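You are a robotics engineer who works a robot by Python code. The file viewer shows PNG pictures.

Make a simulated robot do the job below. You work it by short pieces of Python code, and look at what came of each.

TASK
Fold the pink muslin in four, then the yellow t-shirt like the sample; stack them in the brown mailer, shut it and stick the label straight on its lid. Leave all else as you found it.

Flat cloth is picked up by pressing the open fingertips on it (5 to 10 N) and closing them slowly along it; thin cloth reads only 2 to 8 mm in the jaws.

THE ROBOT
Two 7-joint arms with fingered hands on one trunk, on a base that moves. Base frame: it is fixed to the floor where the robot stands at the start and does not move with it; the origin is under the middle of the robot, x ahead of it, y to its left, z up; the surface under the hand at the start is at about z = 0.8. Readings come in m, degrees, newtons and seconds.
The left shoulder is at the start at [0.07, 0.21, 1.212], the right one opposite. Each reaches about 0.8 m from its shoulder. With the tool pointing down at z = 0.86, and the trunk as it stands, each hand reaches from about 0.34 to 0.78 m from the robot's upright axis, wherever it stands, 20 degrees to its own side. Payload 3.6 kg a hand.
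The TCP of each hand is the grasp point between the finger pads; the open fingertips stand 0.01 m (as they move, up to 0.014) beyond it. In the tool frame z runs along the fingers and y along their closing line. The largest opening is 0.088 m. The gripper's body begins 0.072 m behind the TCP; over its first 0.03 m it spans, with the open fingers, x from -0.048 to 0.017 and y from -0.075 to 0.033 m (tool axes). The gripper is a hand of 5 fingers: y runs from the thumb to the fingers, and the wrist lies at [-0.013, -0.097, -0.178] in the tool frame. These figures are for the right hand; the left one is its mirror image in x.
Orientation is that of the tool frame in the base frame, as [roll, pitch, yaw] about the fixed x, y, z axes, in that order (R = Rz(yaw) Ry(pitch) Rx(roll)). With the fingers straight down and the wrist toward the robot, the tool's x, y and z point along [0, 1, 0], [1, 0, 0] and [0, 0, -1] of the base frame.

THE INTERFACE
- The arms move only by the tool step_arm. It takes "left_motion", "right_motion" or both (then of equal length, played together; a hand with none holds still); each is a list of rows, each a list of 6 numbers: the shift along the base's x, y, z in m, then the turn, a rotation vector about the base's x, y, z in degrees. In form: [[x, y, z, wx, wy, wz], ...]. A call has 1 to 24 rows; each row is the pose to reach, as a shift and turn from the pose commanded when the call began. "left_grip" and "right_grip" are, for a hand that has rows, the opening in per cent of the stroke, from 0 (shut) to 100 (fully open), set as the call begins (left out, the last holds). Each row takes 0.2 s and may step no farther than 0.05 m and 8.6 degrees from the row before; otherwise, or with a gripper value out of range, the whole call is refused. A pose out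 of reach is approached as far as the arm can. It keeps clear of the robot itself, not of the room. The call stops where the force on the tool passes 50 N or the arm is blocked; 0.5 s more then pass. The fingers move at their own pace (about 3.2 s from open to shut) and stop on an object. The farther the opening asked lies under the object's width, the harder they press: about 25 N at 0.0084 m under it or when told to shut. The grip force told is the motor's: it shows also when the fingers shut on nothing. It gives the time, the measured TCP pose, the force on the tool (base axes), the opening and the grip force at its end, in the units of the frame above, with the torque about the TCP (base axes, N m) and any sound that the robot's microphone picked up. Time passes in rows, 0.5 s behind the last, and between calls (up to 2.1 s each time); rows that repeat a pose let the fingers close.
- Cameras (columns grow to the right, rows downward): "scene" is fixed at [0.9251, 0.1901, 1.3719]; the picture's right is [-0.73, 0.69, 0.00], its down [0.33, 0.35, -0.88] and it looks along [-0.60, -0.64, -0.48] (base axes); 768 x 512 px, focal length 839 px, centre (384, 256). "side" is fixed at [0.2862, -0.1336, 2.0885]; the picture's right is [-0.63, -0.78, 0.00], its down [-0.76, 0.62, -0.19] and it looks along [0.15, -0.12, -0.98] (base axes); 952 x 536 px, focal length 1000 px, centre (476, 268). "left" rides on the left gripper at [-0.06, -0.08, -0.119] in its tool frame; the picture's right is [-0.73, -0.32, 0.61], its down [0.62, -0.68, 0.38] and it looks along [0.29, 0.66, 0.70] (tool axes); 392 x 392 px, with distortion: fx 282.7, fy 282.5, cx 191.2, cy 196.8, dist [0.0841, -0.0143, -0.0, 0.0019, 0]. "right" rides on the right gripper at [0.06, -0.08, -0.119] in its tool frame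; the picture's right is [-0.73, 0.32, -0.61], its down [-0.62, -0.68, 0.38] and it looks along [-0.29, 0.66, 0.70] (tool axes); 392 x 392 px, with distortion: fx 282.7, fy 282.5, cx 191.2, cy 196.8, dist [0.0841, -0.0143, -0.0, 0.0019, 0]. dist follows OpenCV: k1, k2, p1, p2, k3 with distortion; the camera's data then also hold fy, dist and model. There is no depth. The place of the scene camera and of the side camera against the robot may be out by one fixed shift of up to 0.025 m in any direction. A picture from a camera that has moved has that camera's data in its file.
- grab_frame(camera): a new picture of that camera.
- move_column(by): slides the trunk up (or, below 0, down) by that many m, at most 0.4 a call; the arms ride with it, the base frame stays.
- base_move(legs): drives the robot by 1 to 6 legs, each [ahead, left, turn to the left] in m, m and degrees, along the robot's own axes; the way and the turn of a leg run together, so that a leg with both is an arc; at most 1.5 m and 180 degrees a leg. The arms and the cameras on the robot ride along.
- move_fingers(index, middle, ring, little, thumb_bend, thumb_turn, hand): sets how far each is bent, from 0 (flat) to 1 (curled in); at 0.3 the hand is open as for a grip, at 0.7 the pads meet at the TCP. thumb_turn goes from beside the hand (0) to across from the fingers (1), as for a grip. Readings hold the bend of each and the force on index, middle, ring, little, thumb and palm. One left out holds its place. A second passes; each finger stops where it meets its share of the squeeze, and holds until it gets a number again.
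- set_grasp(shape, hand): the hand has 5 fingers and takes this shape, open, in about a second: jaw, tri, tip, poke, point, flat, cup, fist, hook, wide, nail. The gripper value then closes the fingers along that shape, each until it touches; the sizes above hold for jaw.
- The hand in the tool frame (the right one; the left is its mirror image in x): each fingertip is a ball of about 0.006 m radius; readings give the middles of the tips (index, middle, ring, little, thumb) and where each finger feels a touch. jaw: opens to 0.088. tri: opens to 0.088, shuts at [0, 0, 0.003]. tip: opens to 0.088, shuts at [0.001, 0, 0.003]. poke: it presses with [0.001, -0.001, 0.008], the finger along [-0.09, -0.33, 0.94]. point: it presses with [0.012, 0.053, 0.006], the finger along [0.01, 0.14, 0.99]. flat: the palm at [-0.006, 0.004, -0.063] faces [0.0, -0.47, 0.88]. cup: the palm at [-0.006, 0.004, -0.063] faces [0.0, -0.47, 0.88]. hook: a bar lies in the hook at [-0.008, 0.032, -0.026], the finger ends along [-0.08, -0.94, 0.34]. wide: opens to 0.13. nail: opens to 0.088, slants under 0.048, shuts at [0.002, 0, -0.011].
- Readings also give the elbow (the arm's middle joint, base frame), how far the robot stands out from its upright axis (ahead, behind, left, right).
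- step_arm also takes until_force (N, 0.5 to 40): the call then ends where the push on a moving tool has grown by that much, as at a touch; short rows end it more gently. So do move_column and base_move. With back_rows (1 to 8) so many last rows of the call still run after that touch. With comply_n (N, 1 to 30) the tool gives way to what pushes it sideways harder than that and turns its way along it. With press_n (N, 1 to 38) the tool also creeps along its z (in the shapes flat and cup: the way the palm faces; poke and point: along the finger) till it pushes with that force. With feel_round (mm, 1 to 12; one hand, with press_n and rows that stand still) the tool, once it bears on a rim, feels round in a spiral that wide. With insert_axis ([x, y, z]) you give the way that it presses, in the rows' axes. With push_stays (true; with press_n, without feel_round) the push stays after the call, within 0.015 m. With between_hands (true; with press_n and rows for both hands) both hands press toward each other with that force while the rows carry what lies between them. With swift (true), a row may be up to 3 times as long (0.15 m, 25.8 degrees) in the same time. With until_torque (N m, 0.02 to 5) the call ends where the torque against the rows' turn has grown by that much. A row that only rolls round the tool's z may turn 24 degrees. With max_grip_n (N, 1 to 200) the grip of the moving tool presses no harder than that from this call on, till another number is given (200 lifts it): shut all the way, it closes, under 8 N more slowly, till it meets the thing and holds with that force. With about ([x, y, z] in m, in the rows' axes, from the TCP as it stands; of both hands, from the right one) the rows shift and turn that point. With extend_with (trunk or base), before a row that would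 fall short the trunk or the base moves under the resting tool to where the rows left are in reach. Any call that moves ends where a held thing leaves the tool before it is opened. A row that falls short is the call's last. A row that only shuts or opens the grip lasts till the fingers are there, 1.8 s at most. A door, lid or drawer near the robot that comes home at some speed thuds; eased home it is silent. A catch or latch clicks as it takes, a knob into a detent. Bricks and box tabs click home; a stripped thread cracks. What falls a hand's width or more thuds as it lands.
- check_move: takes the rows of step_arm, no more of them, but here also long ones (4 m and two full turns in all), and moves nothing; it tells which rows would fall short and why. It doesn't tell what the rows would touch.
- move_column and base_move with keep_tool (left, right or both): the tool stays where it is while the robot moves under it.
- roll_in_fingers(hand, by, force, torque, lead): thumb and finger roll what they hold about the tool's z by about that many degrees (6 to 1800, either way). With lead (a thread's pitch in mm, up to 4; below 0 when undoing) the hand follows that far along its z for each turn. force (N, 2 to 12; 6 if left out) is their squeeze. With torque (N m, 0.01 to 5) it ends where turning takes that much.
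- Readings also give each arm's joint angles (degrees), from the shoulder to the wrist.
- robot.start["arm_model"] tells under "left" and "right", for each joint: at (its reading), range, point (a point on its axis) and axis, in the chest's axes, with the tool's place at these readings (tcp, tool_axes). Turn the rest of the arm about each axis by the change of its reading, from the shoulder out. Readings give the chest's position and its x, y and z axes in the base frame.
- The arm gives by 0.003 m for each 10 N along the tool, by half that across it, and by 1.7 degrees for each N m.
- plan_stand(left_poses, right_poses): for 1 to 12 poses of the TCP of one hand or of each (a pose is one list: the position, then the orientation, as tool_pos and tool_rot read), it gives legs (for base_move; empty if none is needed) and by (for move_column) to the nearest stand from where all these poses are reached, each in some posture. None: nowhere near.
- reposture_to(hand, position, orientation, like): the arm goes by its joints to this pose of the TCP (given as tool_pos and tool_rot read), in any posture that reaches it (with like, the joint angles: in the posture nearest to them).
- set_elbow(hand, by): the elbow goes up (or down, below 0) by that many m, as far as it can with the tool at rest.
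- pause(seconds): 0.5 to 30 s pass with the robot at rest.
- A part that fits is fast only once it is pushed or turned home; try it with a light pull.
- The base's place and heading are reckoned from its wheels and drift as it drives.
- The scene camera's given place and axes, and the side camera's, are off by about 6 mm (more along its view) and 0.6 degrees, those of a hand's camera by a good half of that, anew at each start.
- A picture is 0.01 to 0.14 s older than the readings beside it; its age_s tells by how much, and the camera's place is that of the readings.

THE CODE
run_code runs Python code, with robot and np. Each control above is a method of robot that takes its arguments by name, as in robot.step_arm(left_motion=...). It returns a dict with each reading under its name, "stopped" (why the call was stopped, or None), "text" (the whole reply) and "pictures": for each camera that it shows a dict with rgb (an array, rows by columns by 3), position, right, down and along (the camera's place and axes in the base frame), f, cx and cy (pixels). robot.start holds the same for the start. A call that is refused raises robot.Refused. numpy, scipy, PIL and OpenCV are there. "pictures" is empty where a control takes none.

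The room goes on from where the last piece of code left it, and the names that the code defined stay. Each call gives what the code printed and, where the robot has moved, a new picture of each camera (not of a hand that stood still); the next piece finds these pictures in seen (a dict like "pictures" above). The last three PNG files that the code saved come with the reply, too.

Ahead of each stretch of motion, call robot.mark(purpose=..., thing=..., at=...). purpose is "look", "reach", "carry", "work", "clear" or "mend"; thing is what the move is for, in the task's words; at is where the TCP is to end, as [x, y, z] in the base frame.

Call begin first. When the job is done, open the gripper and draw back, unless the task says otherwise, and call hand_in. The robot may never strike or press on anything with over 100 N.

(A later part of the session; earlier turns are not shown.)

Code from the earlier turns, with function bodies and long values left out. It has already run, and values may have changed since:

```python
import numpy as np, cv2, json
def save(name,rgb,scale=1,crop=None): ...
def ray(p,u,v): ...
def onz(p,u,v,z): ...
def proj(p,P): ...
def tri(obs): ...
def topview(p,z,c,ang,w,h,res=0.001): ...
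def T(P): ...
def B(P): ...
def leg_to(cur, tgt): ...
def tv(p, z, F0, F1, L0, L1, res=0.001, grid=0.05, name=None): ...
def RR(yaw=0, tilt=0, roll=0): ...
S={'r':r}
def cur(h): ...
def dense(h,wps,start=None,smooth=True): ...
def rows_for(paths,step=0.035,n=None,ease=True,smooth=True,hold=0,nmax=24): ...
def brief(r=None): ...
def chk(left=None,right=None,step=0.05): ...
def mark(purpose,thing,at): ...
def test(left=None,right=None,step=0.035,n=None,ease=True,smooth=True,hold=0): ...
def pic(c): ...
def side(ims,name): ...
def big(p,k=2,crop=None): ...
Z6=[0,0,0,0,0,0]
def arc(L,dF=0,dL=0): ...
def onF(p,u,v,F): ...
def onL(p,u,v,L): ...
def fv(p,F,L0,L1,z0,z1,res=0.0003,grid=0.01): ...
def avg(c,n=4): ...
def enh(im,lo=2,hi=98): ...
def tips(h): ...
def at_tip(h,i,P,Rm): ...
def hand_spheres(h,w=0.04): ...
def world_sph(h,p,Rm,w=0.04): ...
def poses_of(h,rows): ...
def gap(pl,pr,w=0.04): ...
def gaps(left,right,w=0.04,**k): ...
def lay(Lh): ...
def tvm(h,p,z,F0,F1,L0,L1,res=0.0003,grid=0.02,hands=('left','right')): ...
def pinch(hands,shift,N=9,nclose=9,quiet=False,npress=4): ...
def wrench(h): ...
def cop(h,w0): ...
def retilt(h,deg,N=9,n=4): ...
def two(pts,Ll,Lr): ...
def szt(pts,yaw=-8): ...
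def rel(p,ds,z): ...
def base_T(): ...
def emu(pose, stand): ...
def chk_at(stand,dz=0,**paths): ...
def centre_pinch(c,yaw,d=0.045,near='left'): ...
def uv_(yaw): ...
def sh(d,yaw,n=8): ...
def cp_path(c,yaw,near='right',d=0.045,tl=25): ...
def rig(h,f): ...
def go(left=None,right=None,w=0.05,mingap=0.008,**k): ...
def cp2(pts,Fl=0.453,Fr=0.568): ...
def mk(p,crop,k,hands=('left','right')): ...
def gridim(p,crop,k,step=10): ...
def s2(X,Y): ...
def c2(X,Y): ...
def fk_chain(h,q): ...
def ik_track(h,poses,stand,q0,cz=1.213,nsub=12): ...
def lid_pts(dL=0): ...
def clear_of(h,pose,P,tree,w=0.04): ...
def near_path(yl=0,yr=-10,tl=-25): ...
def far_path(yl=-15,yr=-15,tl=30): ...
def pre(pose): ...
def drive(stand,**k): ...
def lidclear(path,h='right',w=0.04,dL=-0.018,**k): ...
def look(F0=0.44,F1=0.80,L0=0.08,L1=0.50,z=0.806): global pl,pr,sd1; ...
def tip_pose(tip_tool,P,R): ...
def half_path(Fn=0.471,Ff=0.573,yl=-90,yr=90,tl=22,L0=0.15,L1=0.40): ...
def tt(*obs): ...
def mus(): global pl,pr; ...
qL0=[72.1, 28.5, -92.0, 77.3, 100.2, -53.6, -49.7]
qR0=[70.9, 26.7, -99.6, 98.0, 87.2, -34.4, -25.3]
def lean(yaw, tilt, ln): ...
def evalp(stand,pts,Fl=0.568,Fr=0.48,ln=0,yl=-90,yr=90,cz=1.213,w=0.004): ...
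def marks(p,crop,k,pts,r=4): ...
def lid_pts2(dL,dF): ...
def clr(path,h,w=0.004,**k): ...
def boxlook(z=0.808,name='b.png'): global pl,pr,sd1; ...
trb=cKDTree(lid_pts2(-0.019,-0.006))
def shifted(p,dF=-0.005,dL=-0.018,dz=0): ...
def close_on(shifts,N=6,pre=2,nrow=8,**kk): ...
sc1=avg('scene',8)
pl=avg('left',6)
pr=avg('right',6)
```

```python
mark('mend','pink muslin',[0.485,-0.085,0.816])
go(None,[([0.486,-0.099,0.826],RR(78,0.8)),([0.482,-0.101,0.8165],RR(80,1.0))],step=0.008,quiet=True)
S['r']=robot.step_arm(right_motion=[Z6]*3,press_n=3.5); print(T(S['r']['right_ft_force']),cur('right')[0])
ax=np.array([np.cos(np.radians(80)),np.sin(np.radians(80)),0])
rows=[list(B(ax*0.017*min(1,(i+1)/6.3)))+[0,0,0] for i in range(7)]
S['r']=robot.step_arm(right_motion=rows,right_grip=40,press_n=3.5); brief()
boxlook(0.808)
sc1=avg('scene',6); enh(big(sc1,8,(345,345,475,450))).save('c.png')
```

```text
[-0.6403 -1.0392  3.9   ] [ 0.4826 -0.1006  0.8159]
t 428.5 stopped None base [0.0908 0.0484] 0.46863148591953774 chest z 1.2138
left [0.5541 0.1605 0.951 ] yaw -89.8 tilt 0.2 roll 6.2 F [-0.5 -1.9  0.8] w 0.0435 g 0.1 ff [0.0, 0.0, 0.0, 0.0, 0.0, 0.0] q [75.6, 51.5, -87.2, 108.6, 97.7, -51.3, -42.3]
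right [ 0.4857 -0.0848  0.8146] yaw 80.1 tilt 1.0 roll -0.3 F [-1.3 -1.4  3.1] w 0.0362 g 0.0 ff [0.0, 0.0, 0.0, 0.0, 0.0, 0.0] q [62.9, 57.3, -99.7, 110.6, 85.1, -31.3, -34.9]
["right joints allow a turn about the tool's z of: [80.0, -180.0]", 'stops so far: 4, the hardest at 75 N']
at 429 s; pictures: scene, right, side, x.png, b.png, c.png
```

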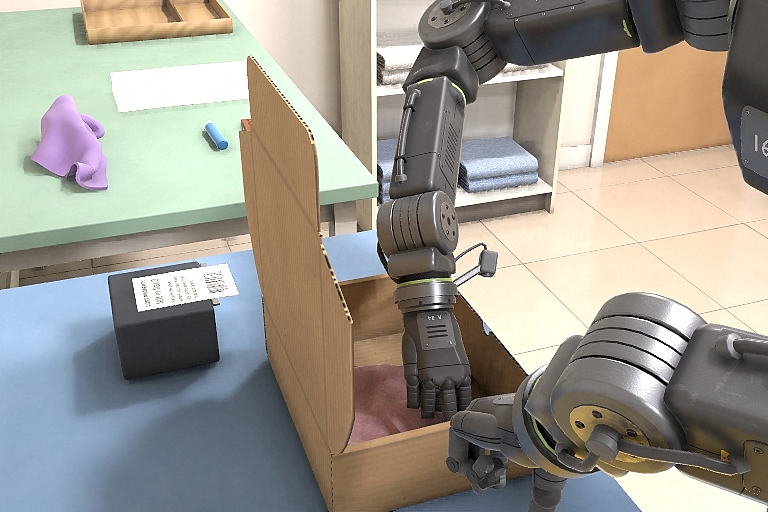

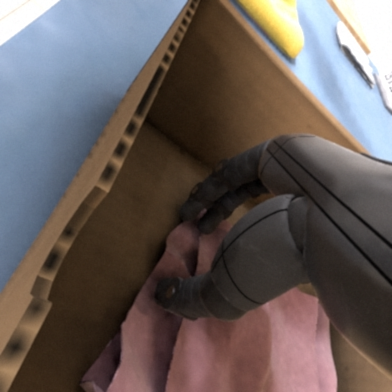

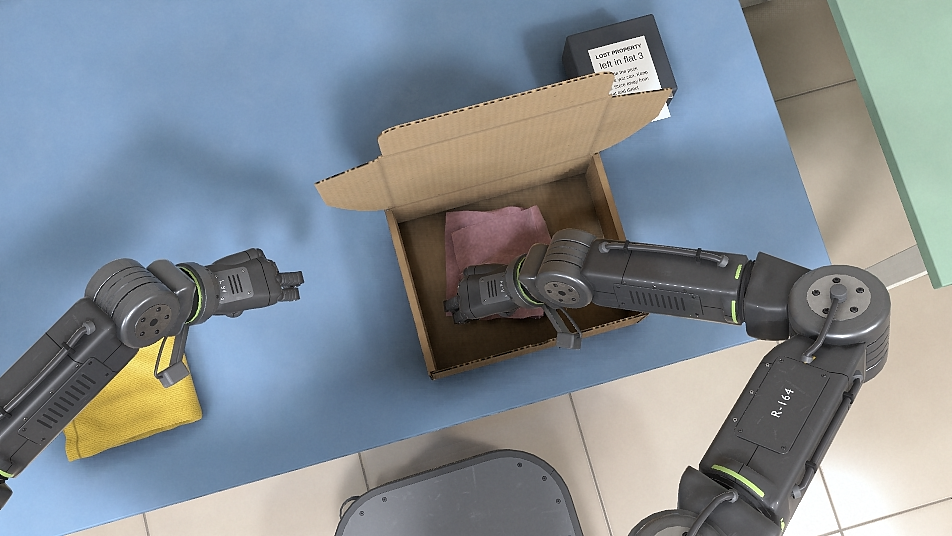

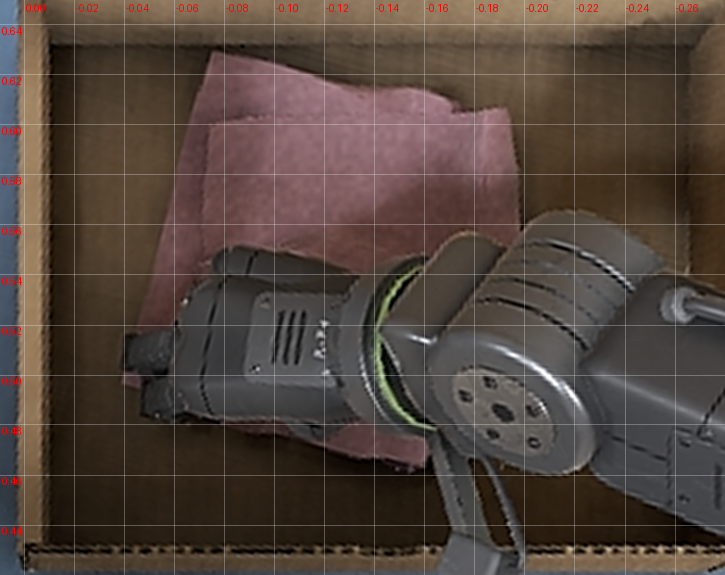

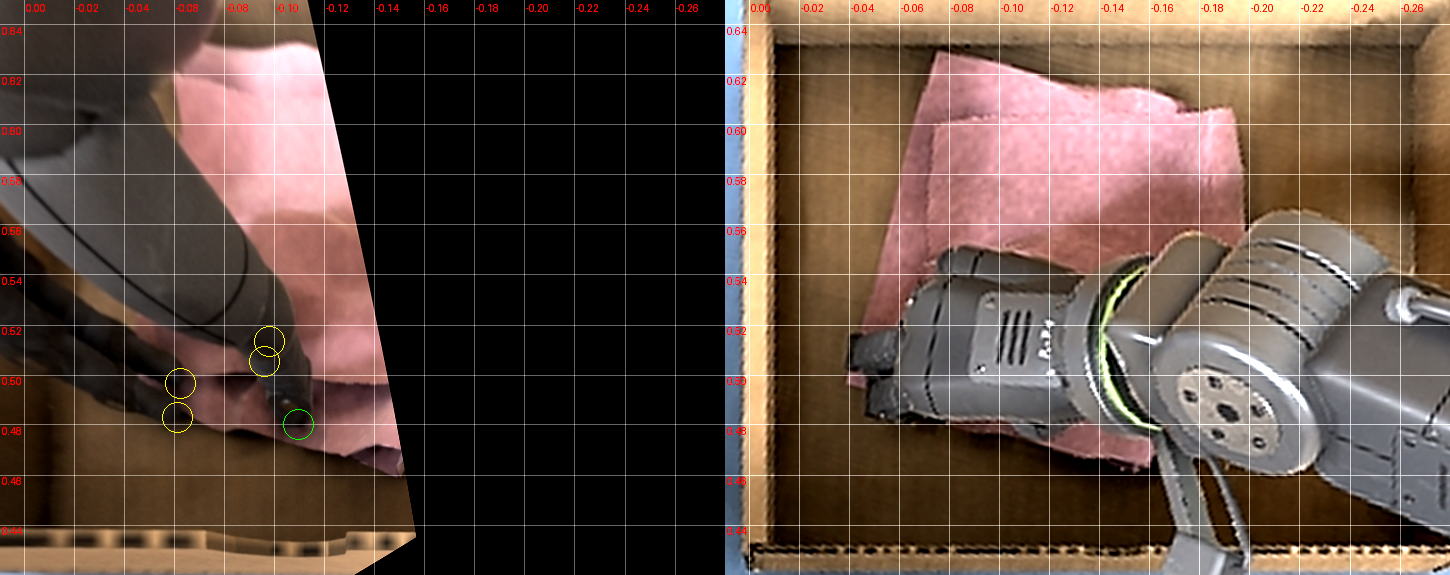

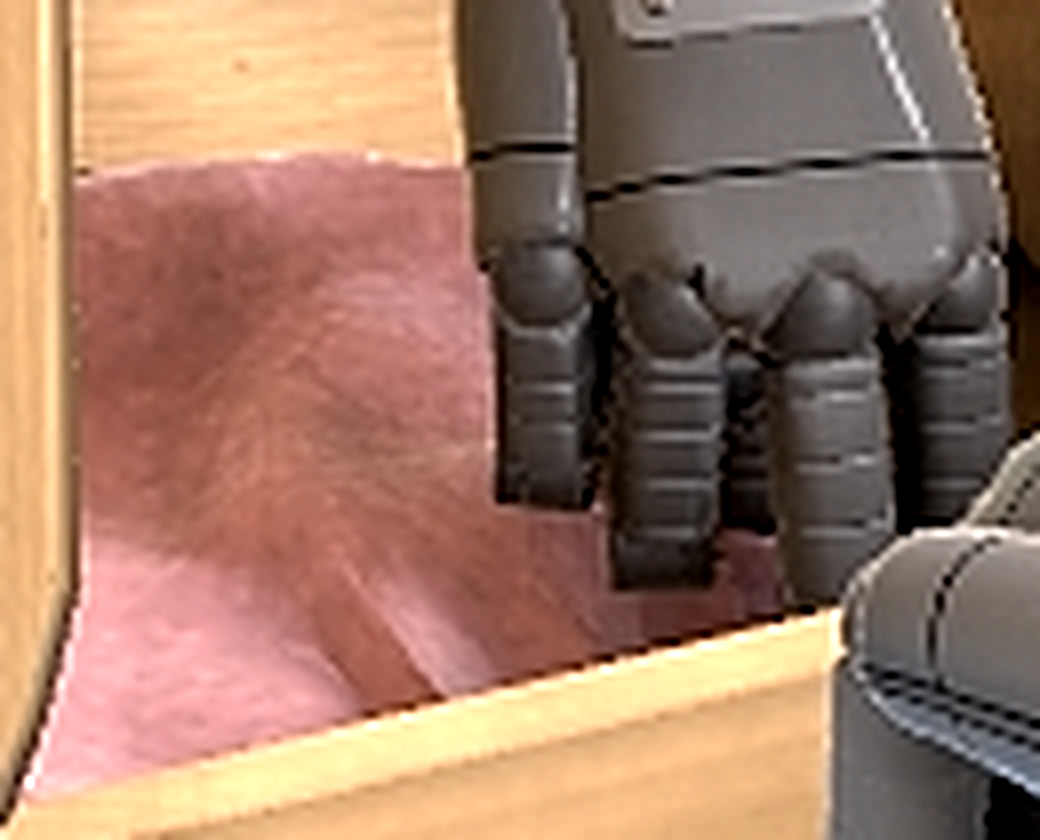

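```python
mark('clear','pink muslin',[0.47,-0.085,0.93])
go(None,[([0.485,-0.086,0.85],RR(80,0)),([0.478,-0.085,0.895],RR(84,-6)),([0.47,-0.075,0.935],RR(88,-14))],step=0.025)
boxlook(0.809)
sc1=avg('scene',6); enh(big(sc1,8,(345,345,485,450))).save('c.png')
enh(big(pr,4,(60,170,330,392)),1,90).save('a3.png')
```

```text
t 430.5 stopped None base [0.0908 0.0484] 0.46863148591953774 chest z 1.2135
left [0.554  0.1606 0.9511] yaw -89.8 tilt 0.2 roll 6.2 F [-0.4 -1.6  0.9] w 0.0435 g 0.1 ff [0.0, 0.0, 0.0, 0.0, 0.0, 0.0] q [75.6, 51.6, -87.2, 108.7, 97.7, -51.3, -42.3]
right [ 0.47   -0.0752  0.9344] yaw 87.9 tilt -14.1 roll 0.1 F [-0.2 -1.3 -0.3] w 0.0352 g 0.1 ff [0.0, 0.0, 0.0, 0.0, 0.0, 0.0] q [81.4, 54.4, -96.7, 124.5, 85.2, -59.7, -18.7]
["right joints allow a turn about the tool's z of: [160.0, -130.0]", 'stops so far: 4, the hardest at 75 N']
at 430 s; pictures: scene, right, side, b.png, c.png, a3.png
```

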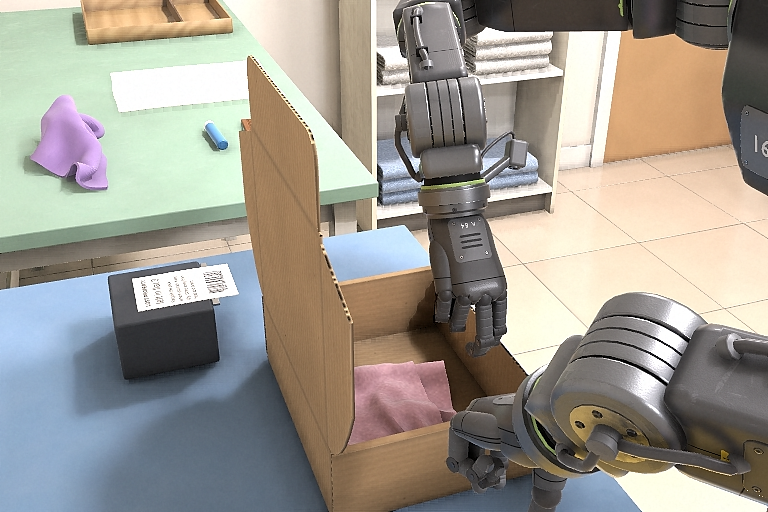

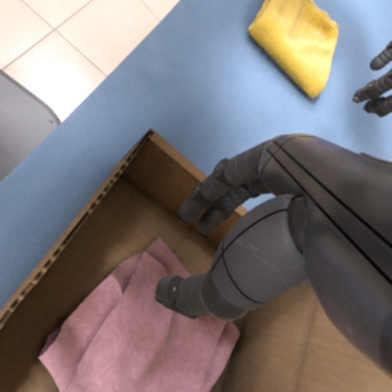

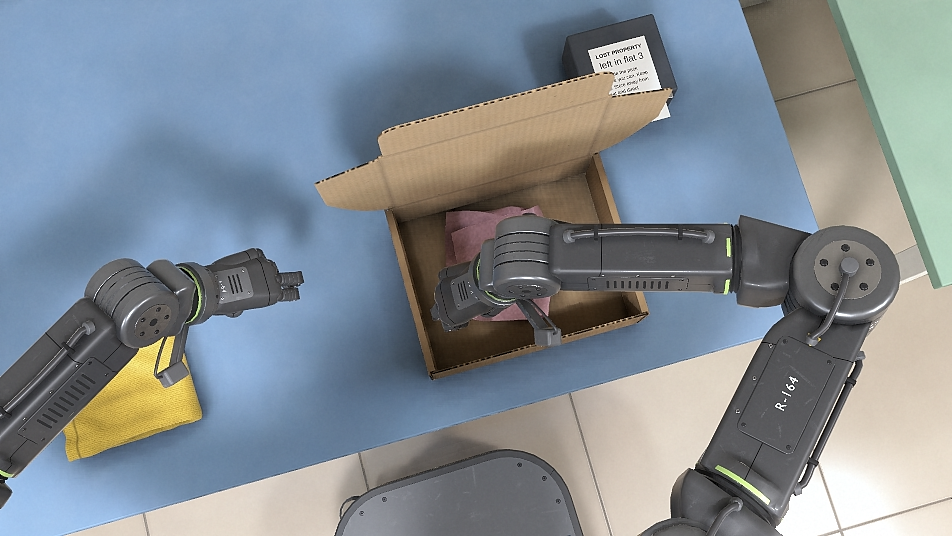

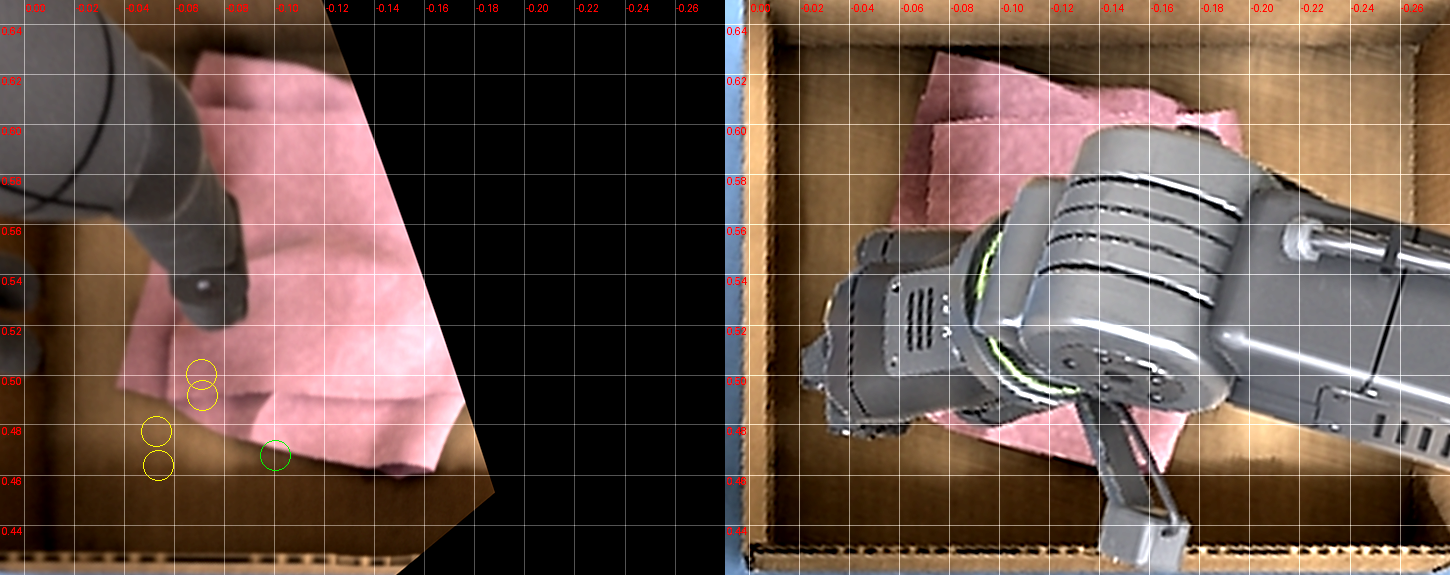

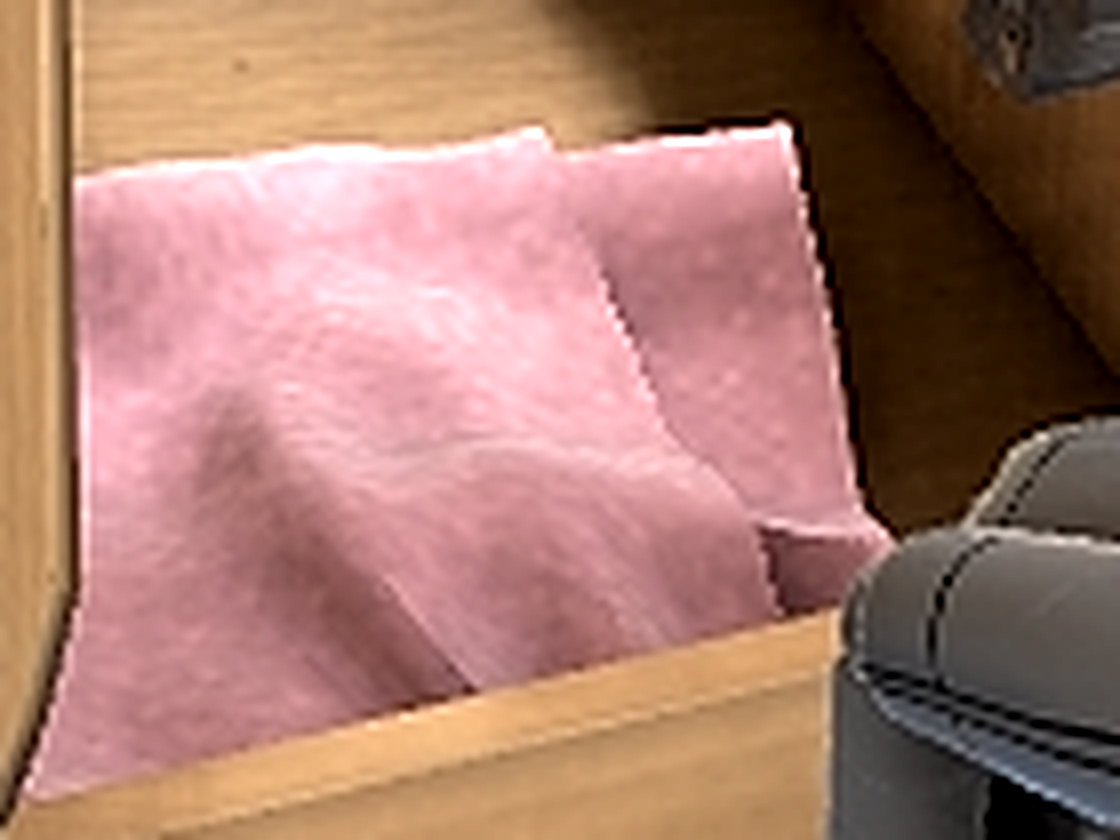

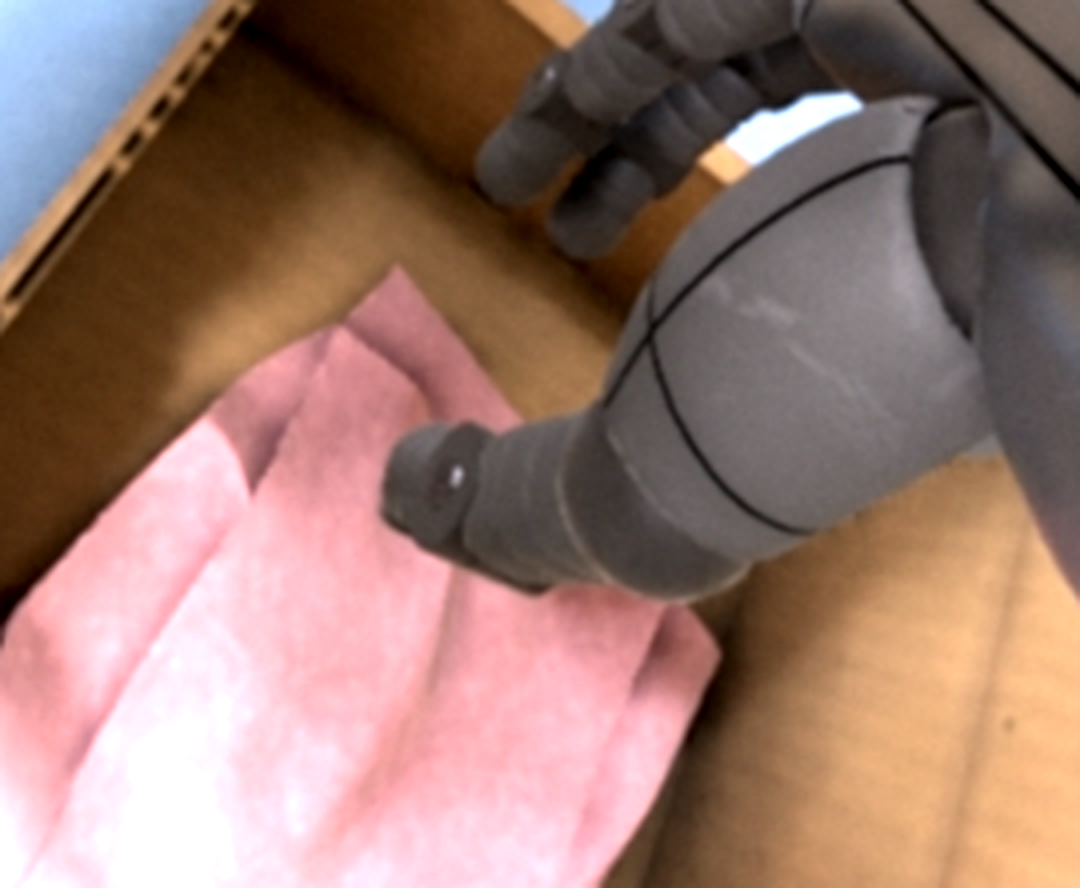

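```python
FL,FR=0.568,0.488
Lp=[([0.56,0.22,0.92],lean(-90,-3,3)),([FL,0.295,0.875],RR(-90,-6)),([FL,0.309,0.85],RR(-90,-6))]
Rp=[([0.475,0.06,0.95],RR(90,-4)),([0.483,0.25,0.895],RR(90,5)),([FR,0.309,0.85],RR(90,7))]
print(gaps(Lp,Rp,w=0.07)); print(clr(Rp,'right',w=0.07))
more=lambda F,y,t:[([F,0.309,0.813],RR(y,t)),([F,0.333,0.816],RR(y,t)),([F,0.335,0.90],RR(y,0)),([F-0.01,0.30,1.0],lean(y,0,8))]
print(chk_at(base_T(),left=Lp+more(FL,-90,-6),right=Rp+more(FR,90,7)))
sh_pts=[(0.1,1.05,0),(-0.10,1.05,0),(-0.235,1.02,0),(-0.243,0.95,5),(-0.20,0.925,10),(-0.14,0.87,15),(-0.10,0.84,15)]
for Fl,Fr,ln in ((0.562,0.482,10),(0.557,0.477,10)):
    o,g,Lq,Rq=evalp(base_T(),sh_pts,ln=ln,Fl=Fl,Fr=Fr); print(o,g); print(chk_at(base_T(),left=Lq,right=Rq))
    for h,ps,q in (('left',Lq,qL0),('right',Rq,qR0)):
        o=ik_track(h,ps,base_T(),q); print(h,[clear_of(h,p,x[1],trb,0.004) for p,x in zip(ps,o)])
```

```text
[0.13, 0.12, 0.106, 0.091, 0.077, 0.064, 0.051, 0.04, 0.032, 0.025, 0.02, 0.019, 0.016, 0.015, 0.015]
[[0.034 0.038 0.049 0.06  0.058 0.066 0.084 0.088 0.086 0.087 0.093 0.104
  0.115 0.123 0.128]
 [0.1   0.099 0.097 0.096 0.094 0.093 0.096 0.095 0.095 0.095 0.094 0.095
  0.098 0.103 0.105]]
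['every row is in reach']
[('left', np.float64(0.0), array([0.021, 0.032]), array([ 64.,  11., -96.,  79.,  87., -24., -38.])), ('right', np.float64(0.0), array([0.034, 0.107]), array([  71.,   56., -105.,  122.,   61.,  -47.,  -19.]))] 0.011
['every row is in reach']
left [(np.float64(0.04), np.float64(0.187)), (np.float64(0.026), np.float64(0.058)), (np.float64(0.026), np.float64(0.043)), (np.float64(0.026), np.float64(0.036)), (np.float64(0.024), np.float64(0.034)), (np.float64(0.022), np.float64(0.032)), (np.float64(0.021), np.float64(0.032))]
right [(np.float64(0.118), np.float64(0.129)), (np.float64(0.106), np.float64(0.128)), (np.float64(0.106), np.float64(0.134)), (np.float64(0.056), np.float64(0.129)), (np.float64(0.059), np.float64(0.12)), (np.float64(0.045), np.float64(0.121)), (np.float64(0.034), np.float64(0.107))]
[('left', np.float64(0.0), array([0.021, 0.037]), array([ 64.,  12., -97.,  80.,  86., -23., -36.])), ('right', np.float64(0.0), array([0.029, 0.106]), array([  71.,   56., -105.,  122.,   60.,  -47.,  -18.]))] 0.011
['every row is in reach']
left [(np.float64(0.044), np.float64(0.189)), (np.float64(0.031), np.float64(0.062)), (np.float64(0.031), np.float64(0.048)), (np.float64(0.031), np.float64(0.041)), (np.float64(0.029), np.float64(0.039)), (np.float64(0.027), np.float64(0.037)), (np.float64(0.021), np.float64(0.037))]
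right [(np.float64(0.122), np.float64(0.133)), (np.float64(0.111), np.float64(0.133)), (np.float64(0.111), np.float64(0.138)), (np.float64(0.056), np.float64(0.134)), (np.float64(0.056), np.float64(0.125)), (np.float64(0.04), np.float64(0.126)), (np.float64(0.029), np.float64(0.106))]
at 430 s; pictures: scene, side
```

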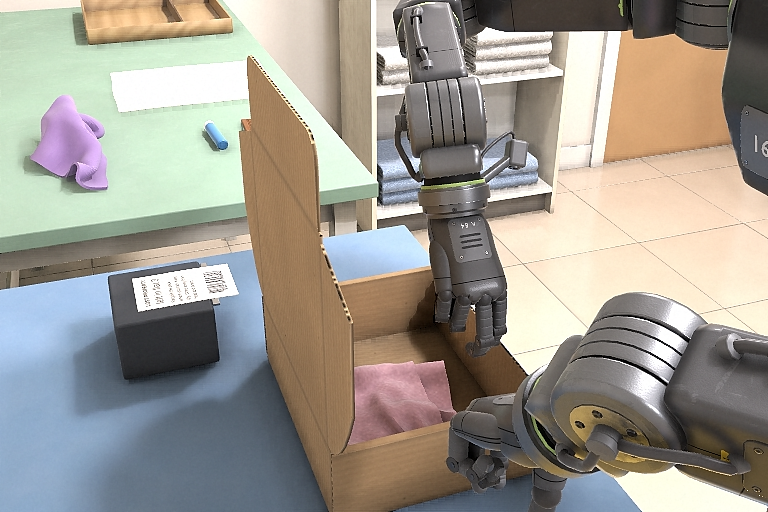

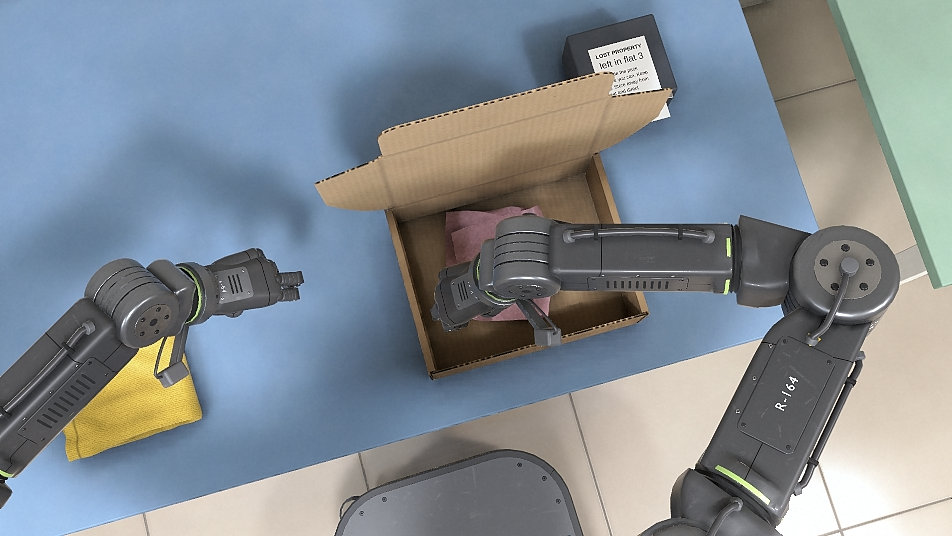

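```python
mark('reach','yellow t-shirt',[FR,0.309,0.85])
S['r']=robot.set_grasp(shape='jaw',hand='left'); S['r']=robot.set_grasp(shape='jaw',hand='right')
go(Lp,Rp,w=0.07,mingap=0.004,left_grip=56,right_grip=56,step=0.04)
pl=avg('left',3); pr=avg('right',3); sd1=avg('side',4)
side([big(pl,2),big(pr,2)],'a.png')
side([tvm('left',pl,0.815,0.42,0.64,0.25,0.50,res=0.0004),tvm('right',pr,0.815,0.42,0.64,0.25,0.50,res=0.0004)],'b.png')
tv(shifted(sd1),0.81,0.42,0.65,-0.28,0.01,0.0004,grid=0.02,name='c.png')
```

```text
t 436.5 stopped None base [0.0908 0.0484] 0.46863148591953774 chest z 1.2141
left [0.5685 0.3089 0.8497] yaw -90.2 tilt -6.0 roll -0.2 F [ 0.6 -1.2  1. ] w 0.0499 g 0.1 ff [0.0, 0.1, 0.0, 0.0, 0.0, 0.0] q [66.2, 57.0, -88.2, 87.2, 108.7, -58.1, -72.2]
right [0.4881 0.3084 0.8497] yaw 90.2 tilt 7.2 roll -0.2 F [-1.5 -0.8  0.8] w 0.049 g 0.0 ff [0.0, 0.1, 0.1, 0.0, 0.0, 0.0] q [61.2, -7.2, -92.0, 70.0, 73.2, -38.9, -16.0]
["left joints allow a turn about the tool's z of: [80.0, -80.0]", "right joints allow a turn about the tool's z of: [70.0, -40.0]", 'stops so far: 4, the hardest at 75 N']
at 437 s; pictures: scene, right, left, side, a.png, b.png, c.png
```

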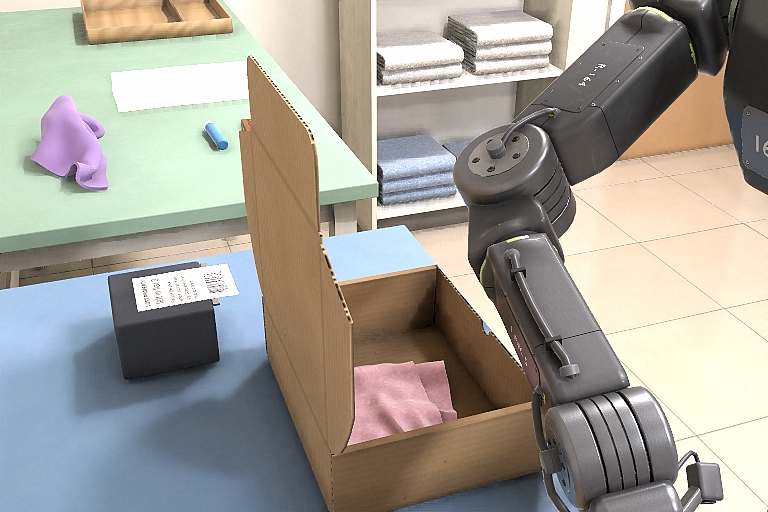

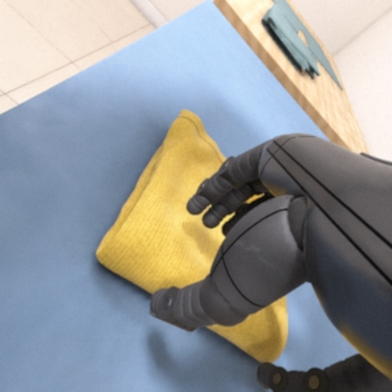

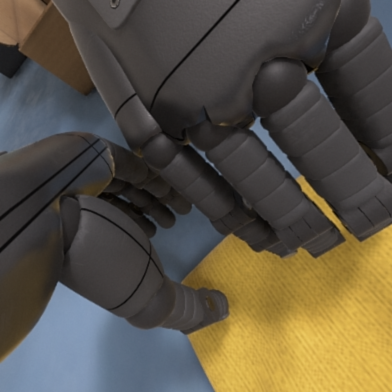

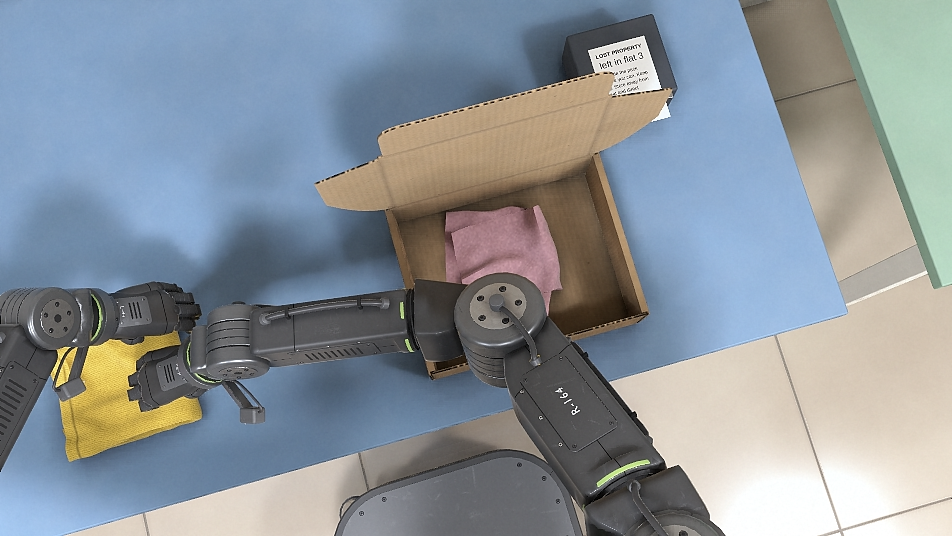

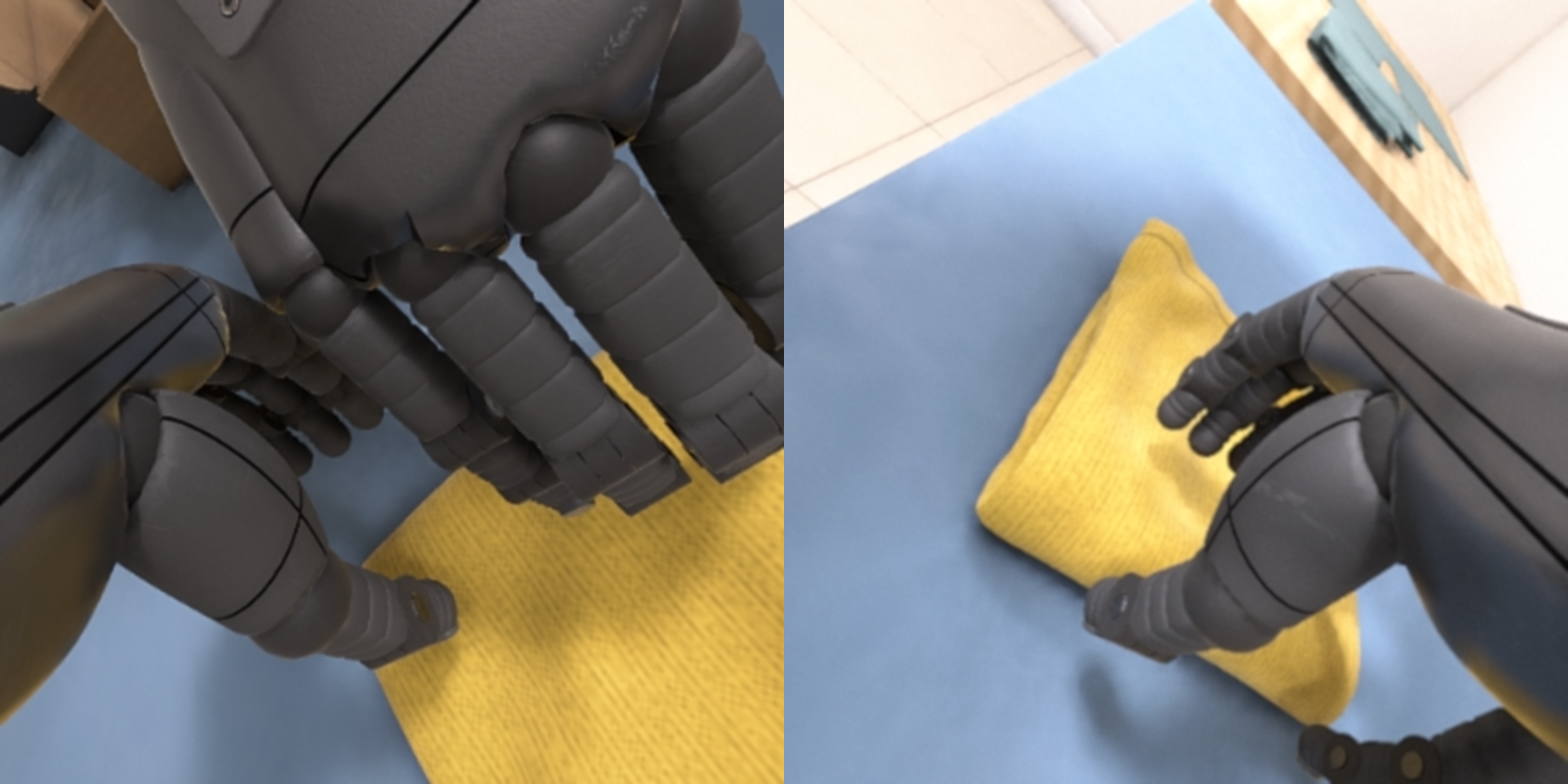

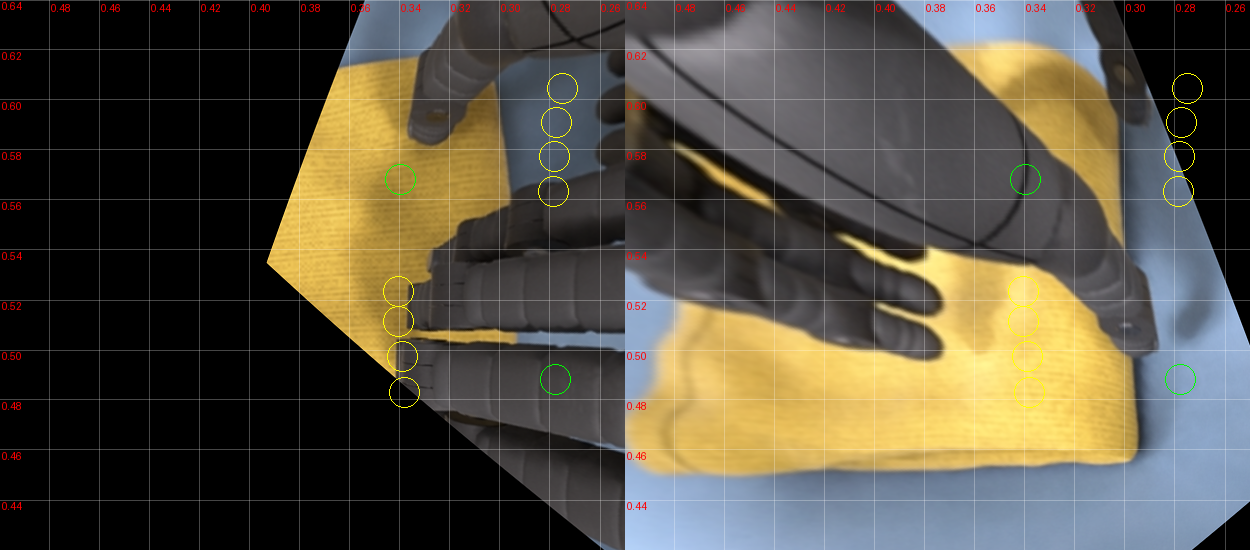

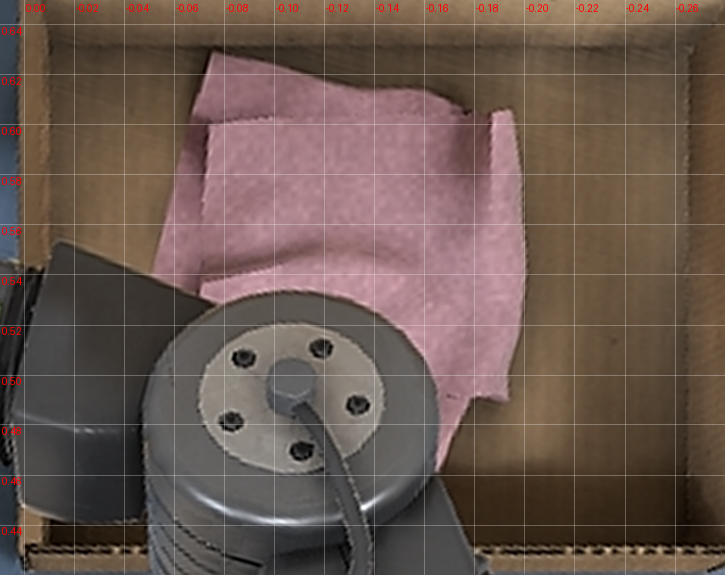

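```python
mark('reach','yellow t-shirt',[FR,0.334,0.817])
go([([FL,0.310,0.817],RR(-90,-6))],[([FR,0.310,0.817],RR(90,7))],w=0.05,step=0.012,quiet=True,mingap=0.004)
print(T(S['r']['left_ft_force']),T(S['r']['right_ft_force']))
close_on({'left':(0,0.0245,0),'right':(0,0.0245,0)},N=6,pre=3,nrow=12,max_grip_n=8)
pl=avg('left',3); pr=avg('right',3); side([big(pl,2),big(pr,2)],'a.png')
```

```text
[-0.102  -1.0245  1.7   ] [-1.2183 -0.9622  2.5   ]
pressed [('left', array([-0.1, -1.5,  2.8]), np.float64(0.8154)), ('right', array([-1.2, -1.4,  3.7]), np.float64(0.8155))] None
t 442.0 stopped None base [0.0908 0.0484] 0.46863148591953774 chest z 1.2141
left [0.5675 0.3334 0.817 ] yaw -89.8 tilt -6.1 roll 0.2 F [-0.3 -2.9  5.5] w 0.0 g 8.0 ff [0.1, 0.0, 0.0, 0.0, 0.0, 0.1] q [61.5, 56.5, -86.7, 81.2, 110.0, -57.0, -79.2]
right [0.4879 0.3344 0.8176] yaw 89.9 tilt 7.1 roll -0.1 F [-0.2 -1.4  6.1] w 0.0019 g 7.5 ff [0.0, 0.0, 0.0, 0.1, 0.0, 0.0] q [56.8, -14.6, -91.5, 56.4, 76.1, -36.7, -24.8]
["left joints allow a turn about the tool's z of: [80.0, -40.0]", "right joints allow a turn about the tool's z of: [0.0, -10.0]", 'stops so far: 4, the hardest at 75 N']
at 442 s; pictures: scene, right, left, side, a.png
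```

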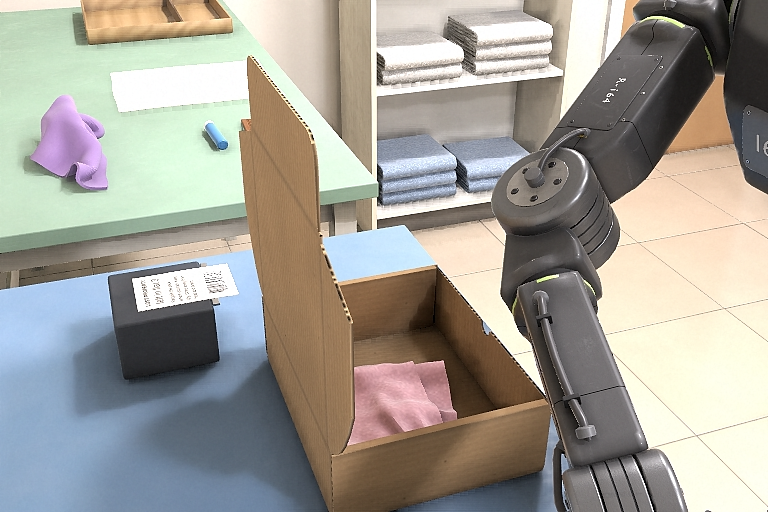

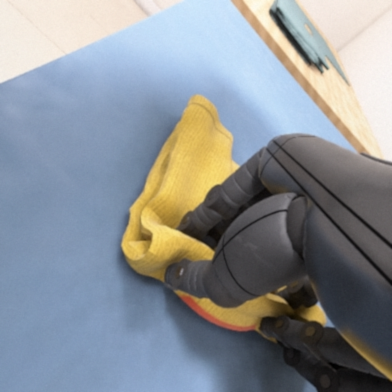

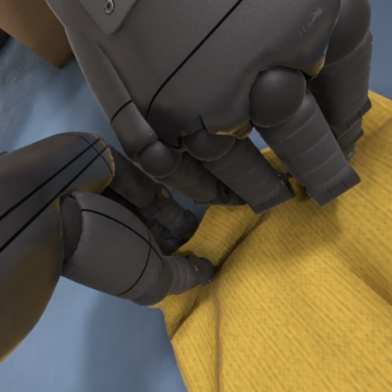

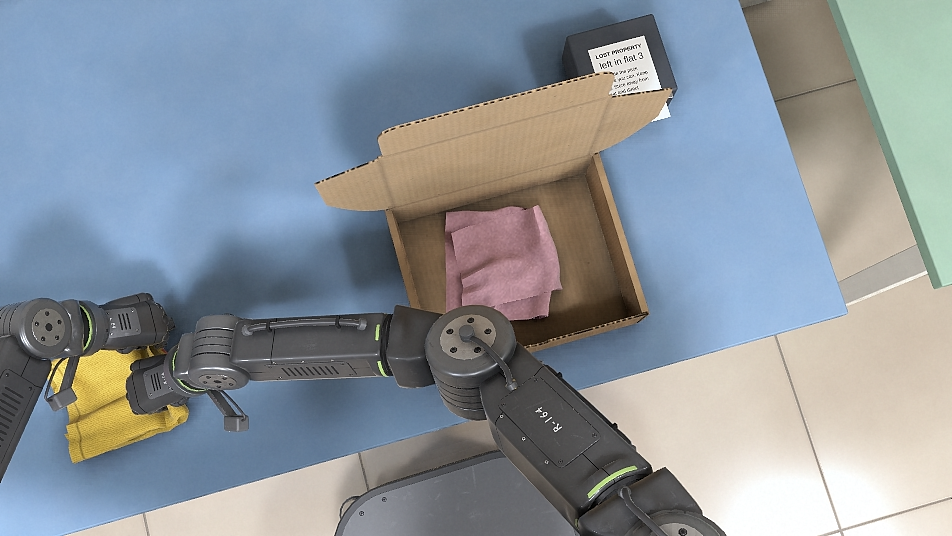

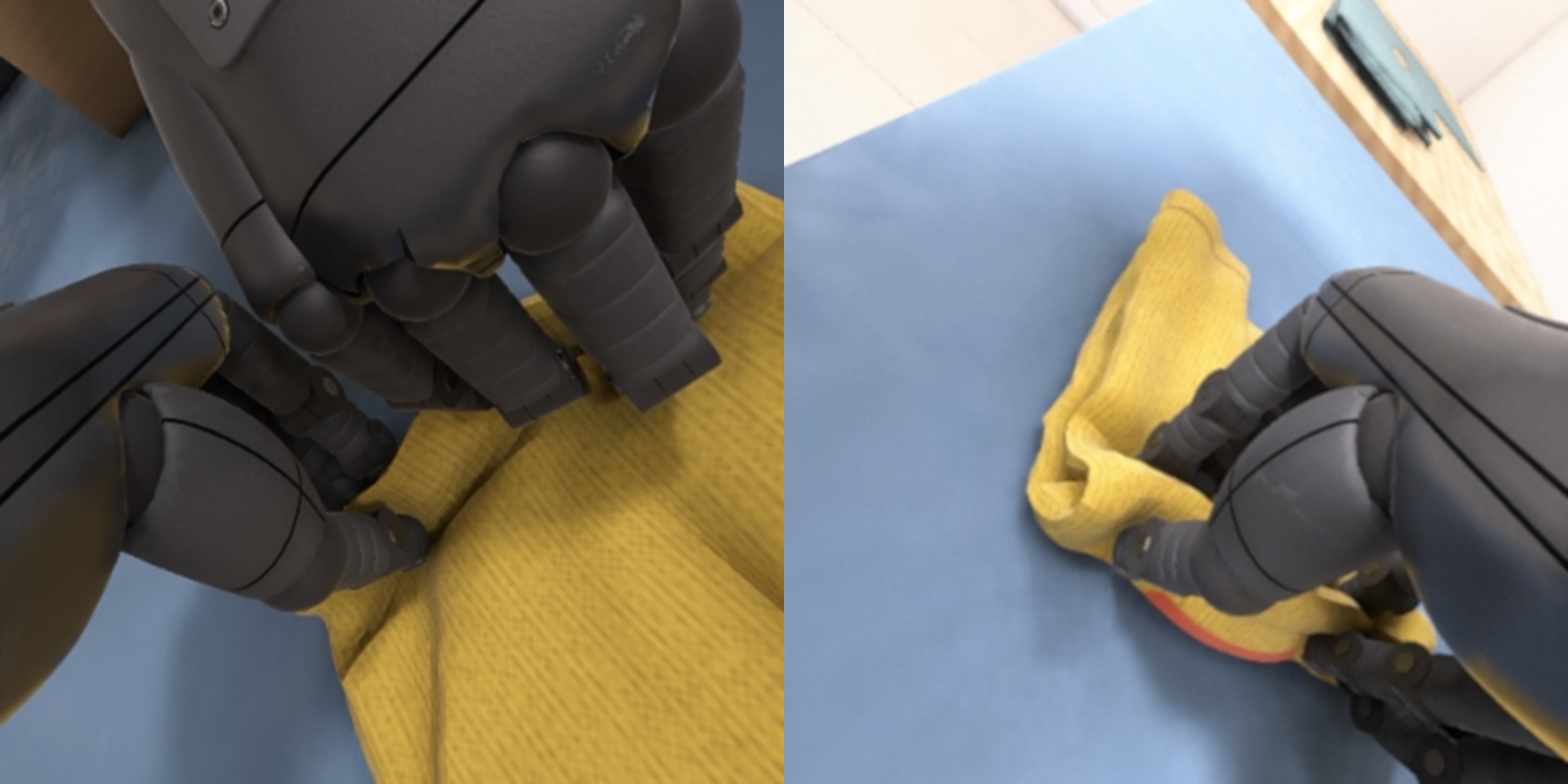

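```python
mark('carry','yellow t-shirt',[FR,0.325,0.90])
go([([FL,0.332,0.845],RR(-90,-5)),([FL-0.002,0.328,0.90],lean(-90,-2,3))],[([FR,0.332,0.845],RR(90,6)),([FR-0.002,0.328,0.90],lean(90,2,3))],w=0.003,step=0.013,mingap=0.004)
pl=avg('left',3); pr=avg('right',3); side([big(pl,2),big(pr,2)],'a.png')
```

```text
t 444.4 stopped None base [0.0908 0.0484] 0.46863148591953774 chest z 1.2141
left [0.5657 0.329  0.8974] yaw -89.8 tilt -2.1 roll 2.8 F [-1.  -0.3  0.9] w 0.0 g 8.0 ff [0.0, 0.0, 0.1, 0.0, 0.0, 0.0] q [65.6, 63.9, -81.3, 92.0, 112.2, -61.0, -74.9]
right [0.4856 0.3285 0.8977] yaw 90.0 tilt 2.2 roll -2.7 F [-0.5 -0.1  0.3] w 0.0016 g 7.8 ff [0.0, 0.0, 0.0, 0.0, 0.0, 0.0] q [67.0, -12.3, -90.1, 70.6, 69.5, -47.9, -8.1]
["left joints allow a turn about the tool's z of: [80.0, -80.0]", "right joints allow a turn about the tool's z of: [60.0, -30.0]", 'stops so far: 4, the hardest at 75 N']
at 444 s; pictures: scene, right, left, side, a.png
```

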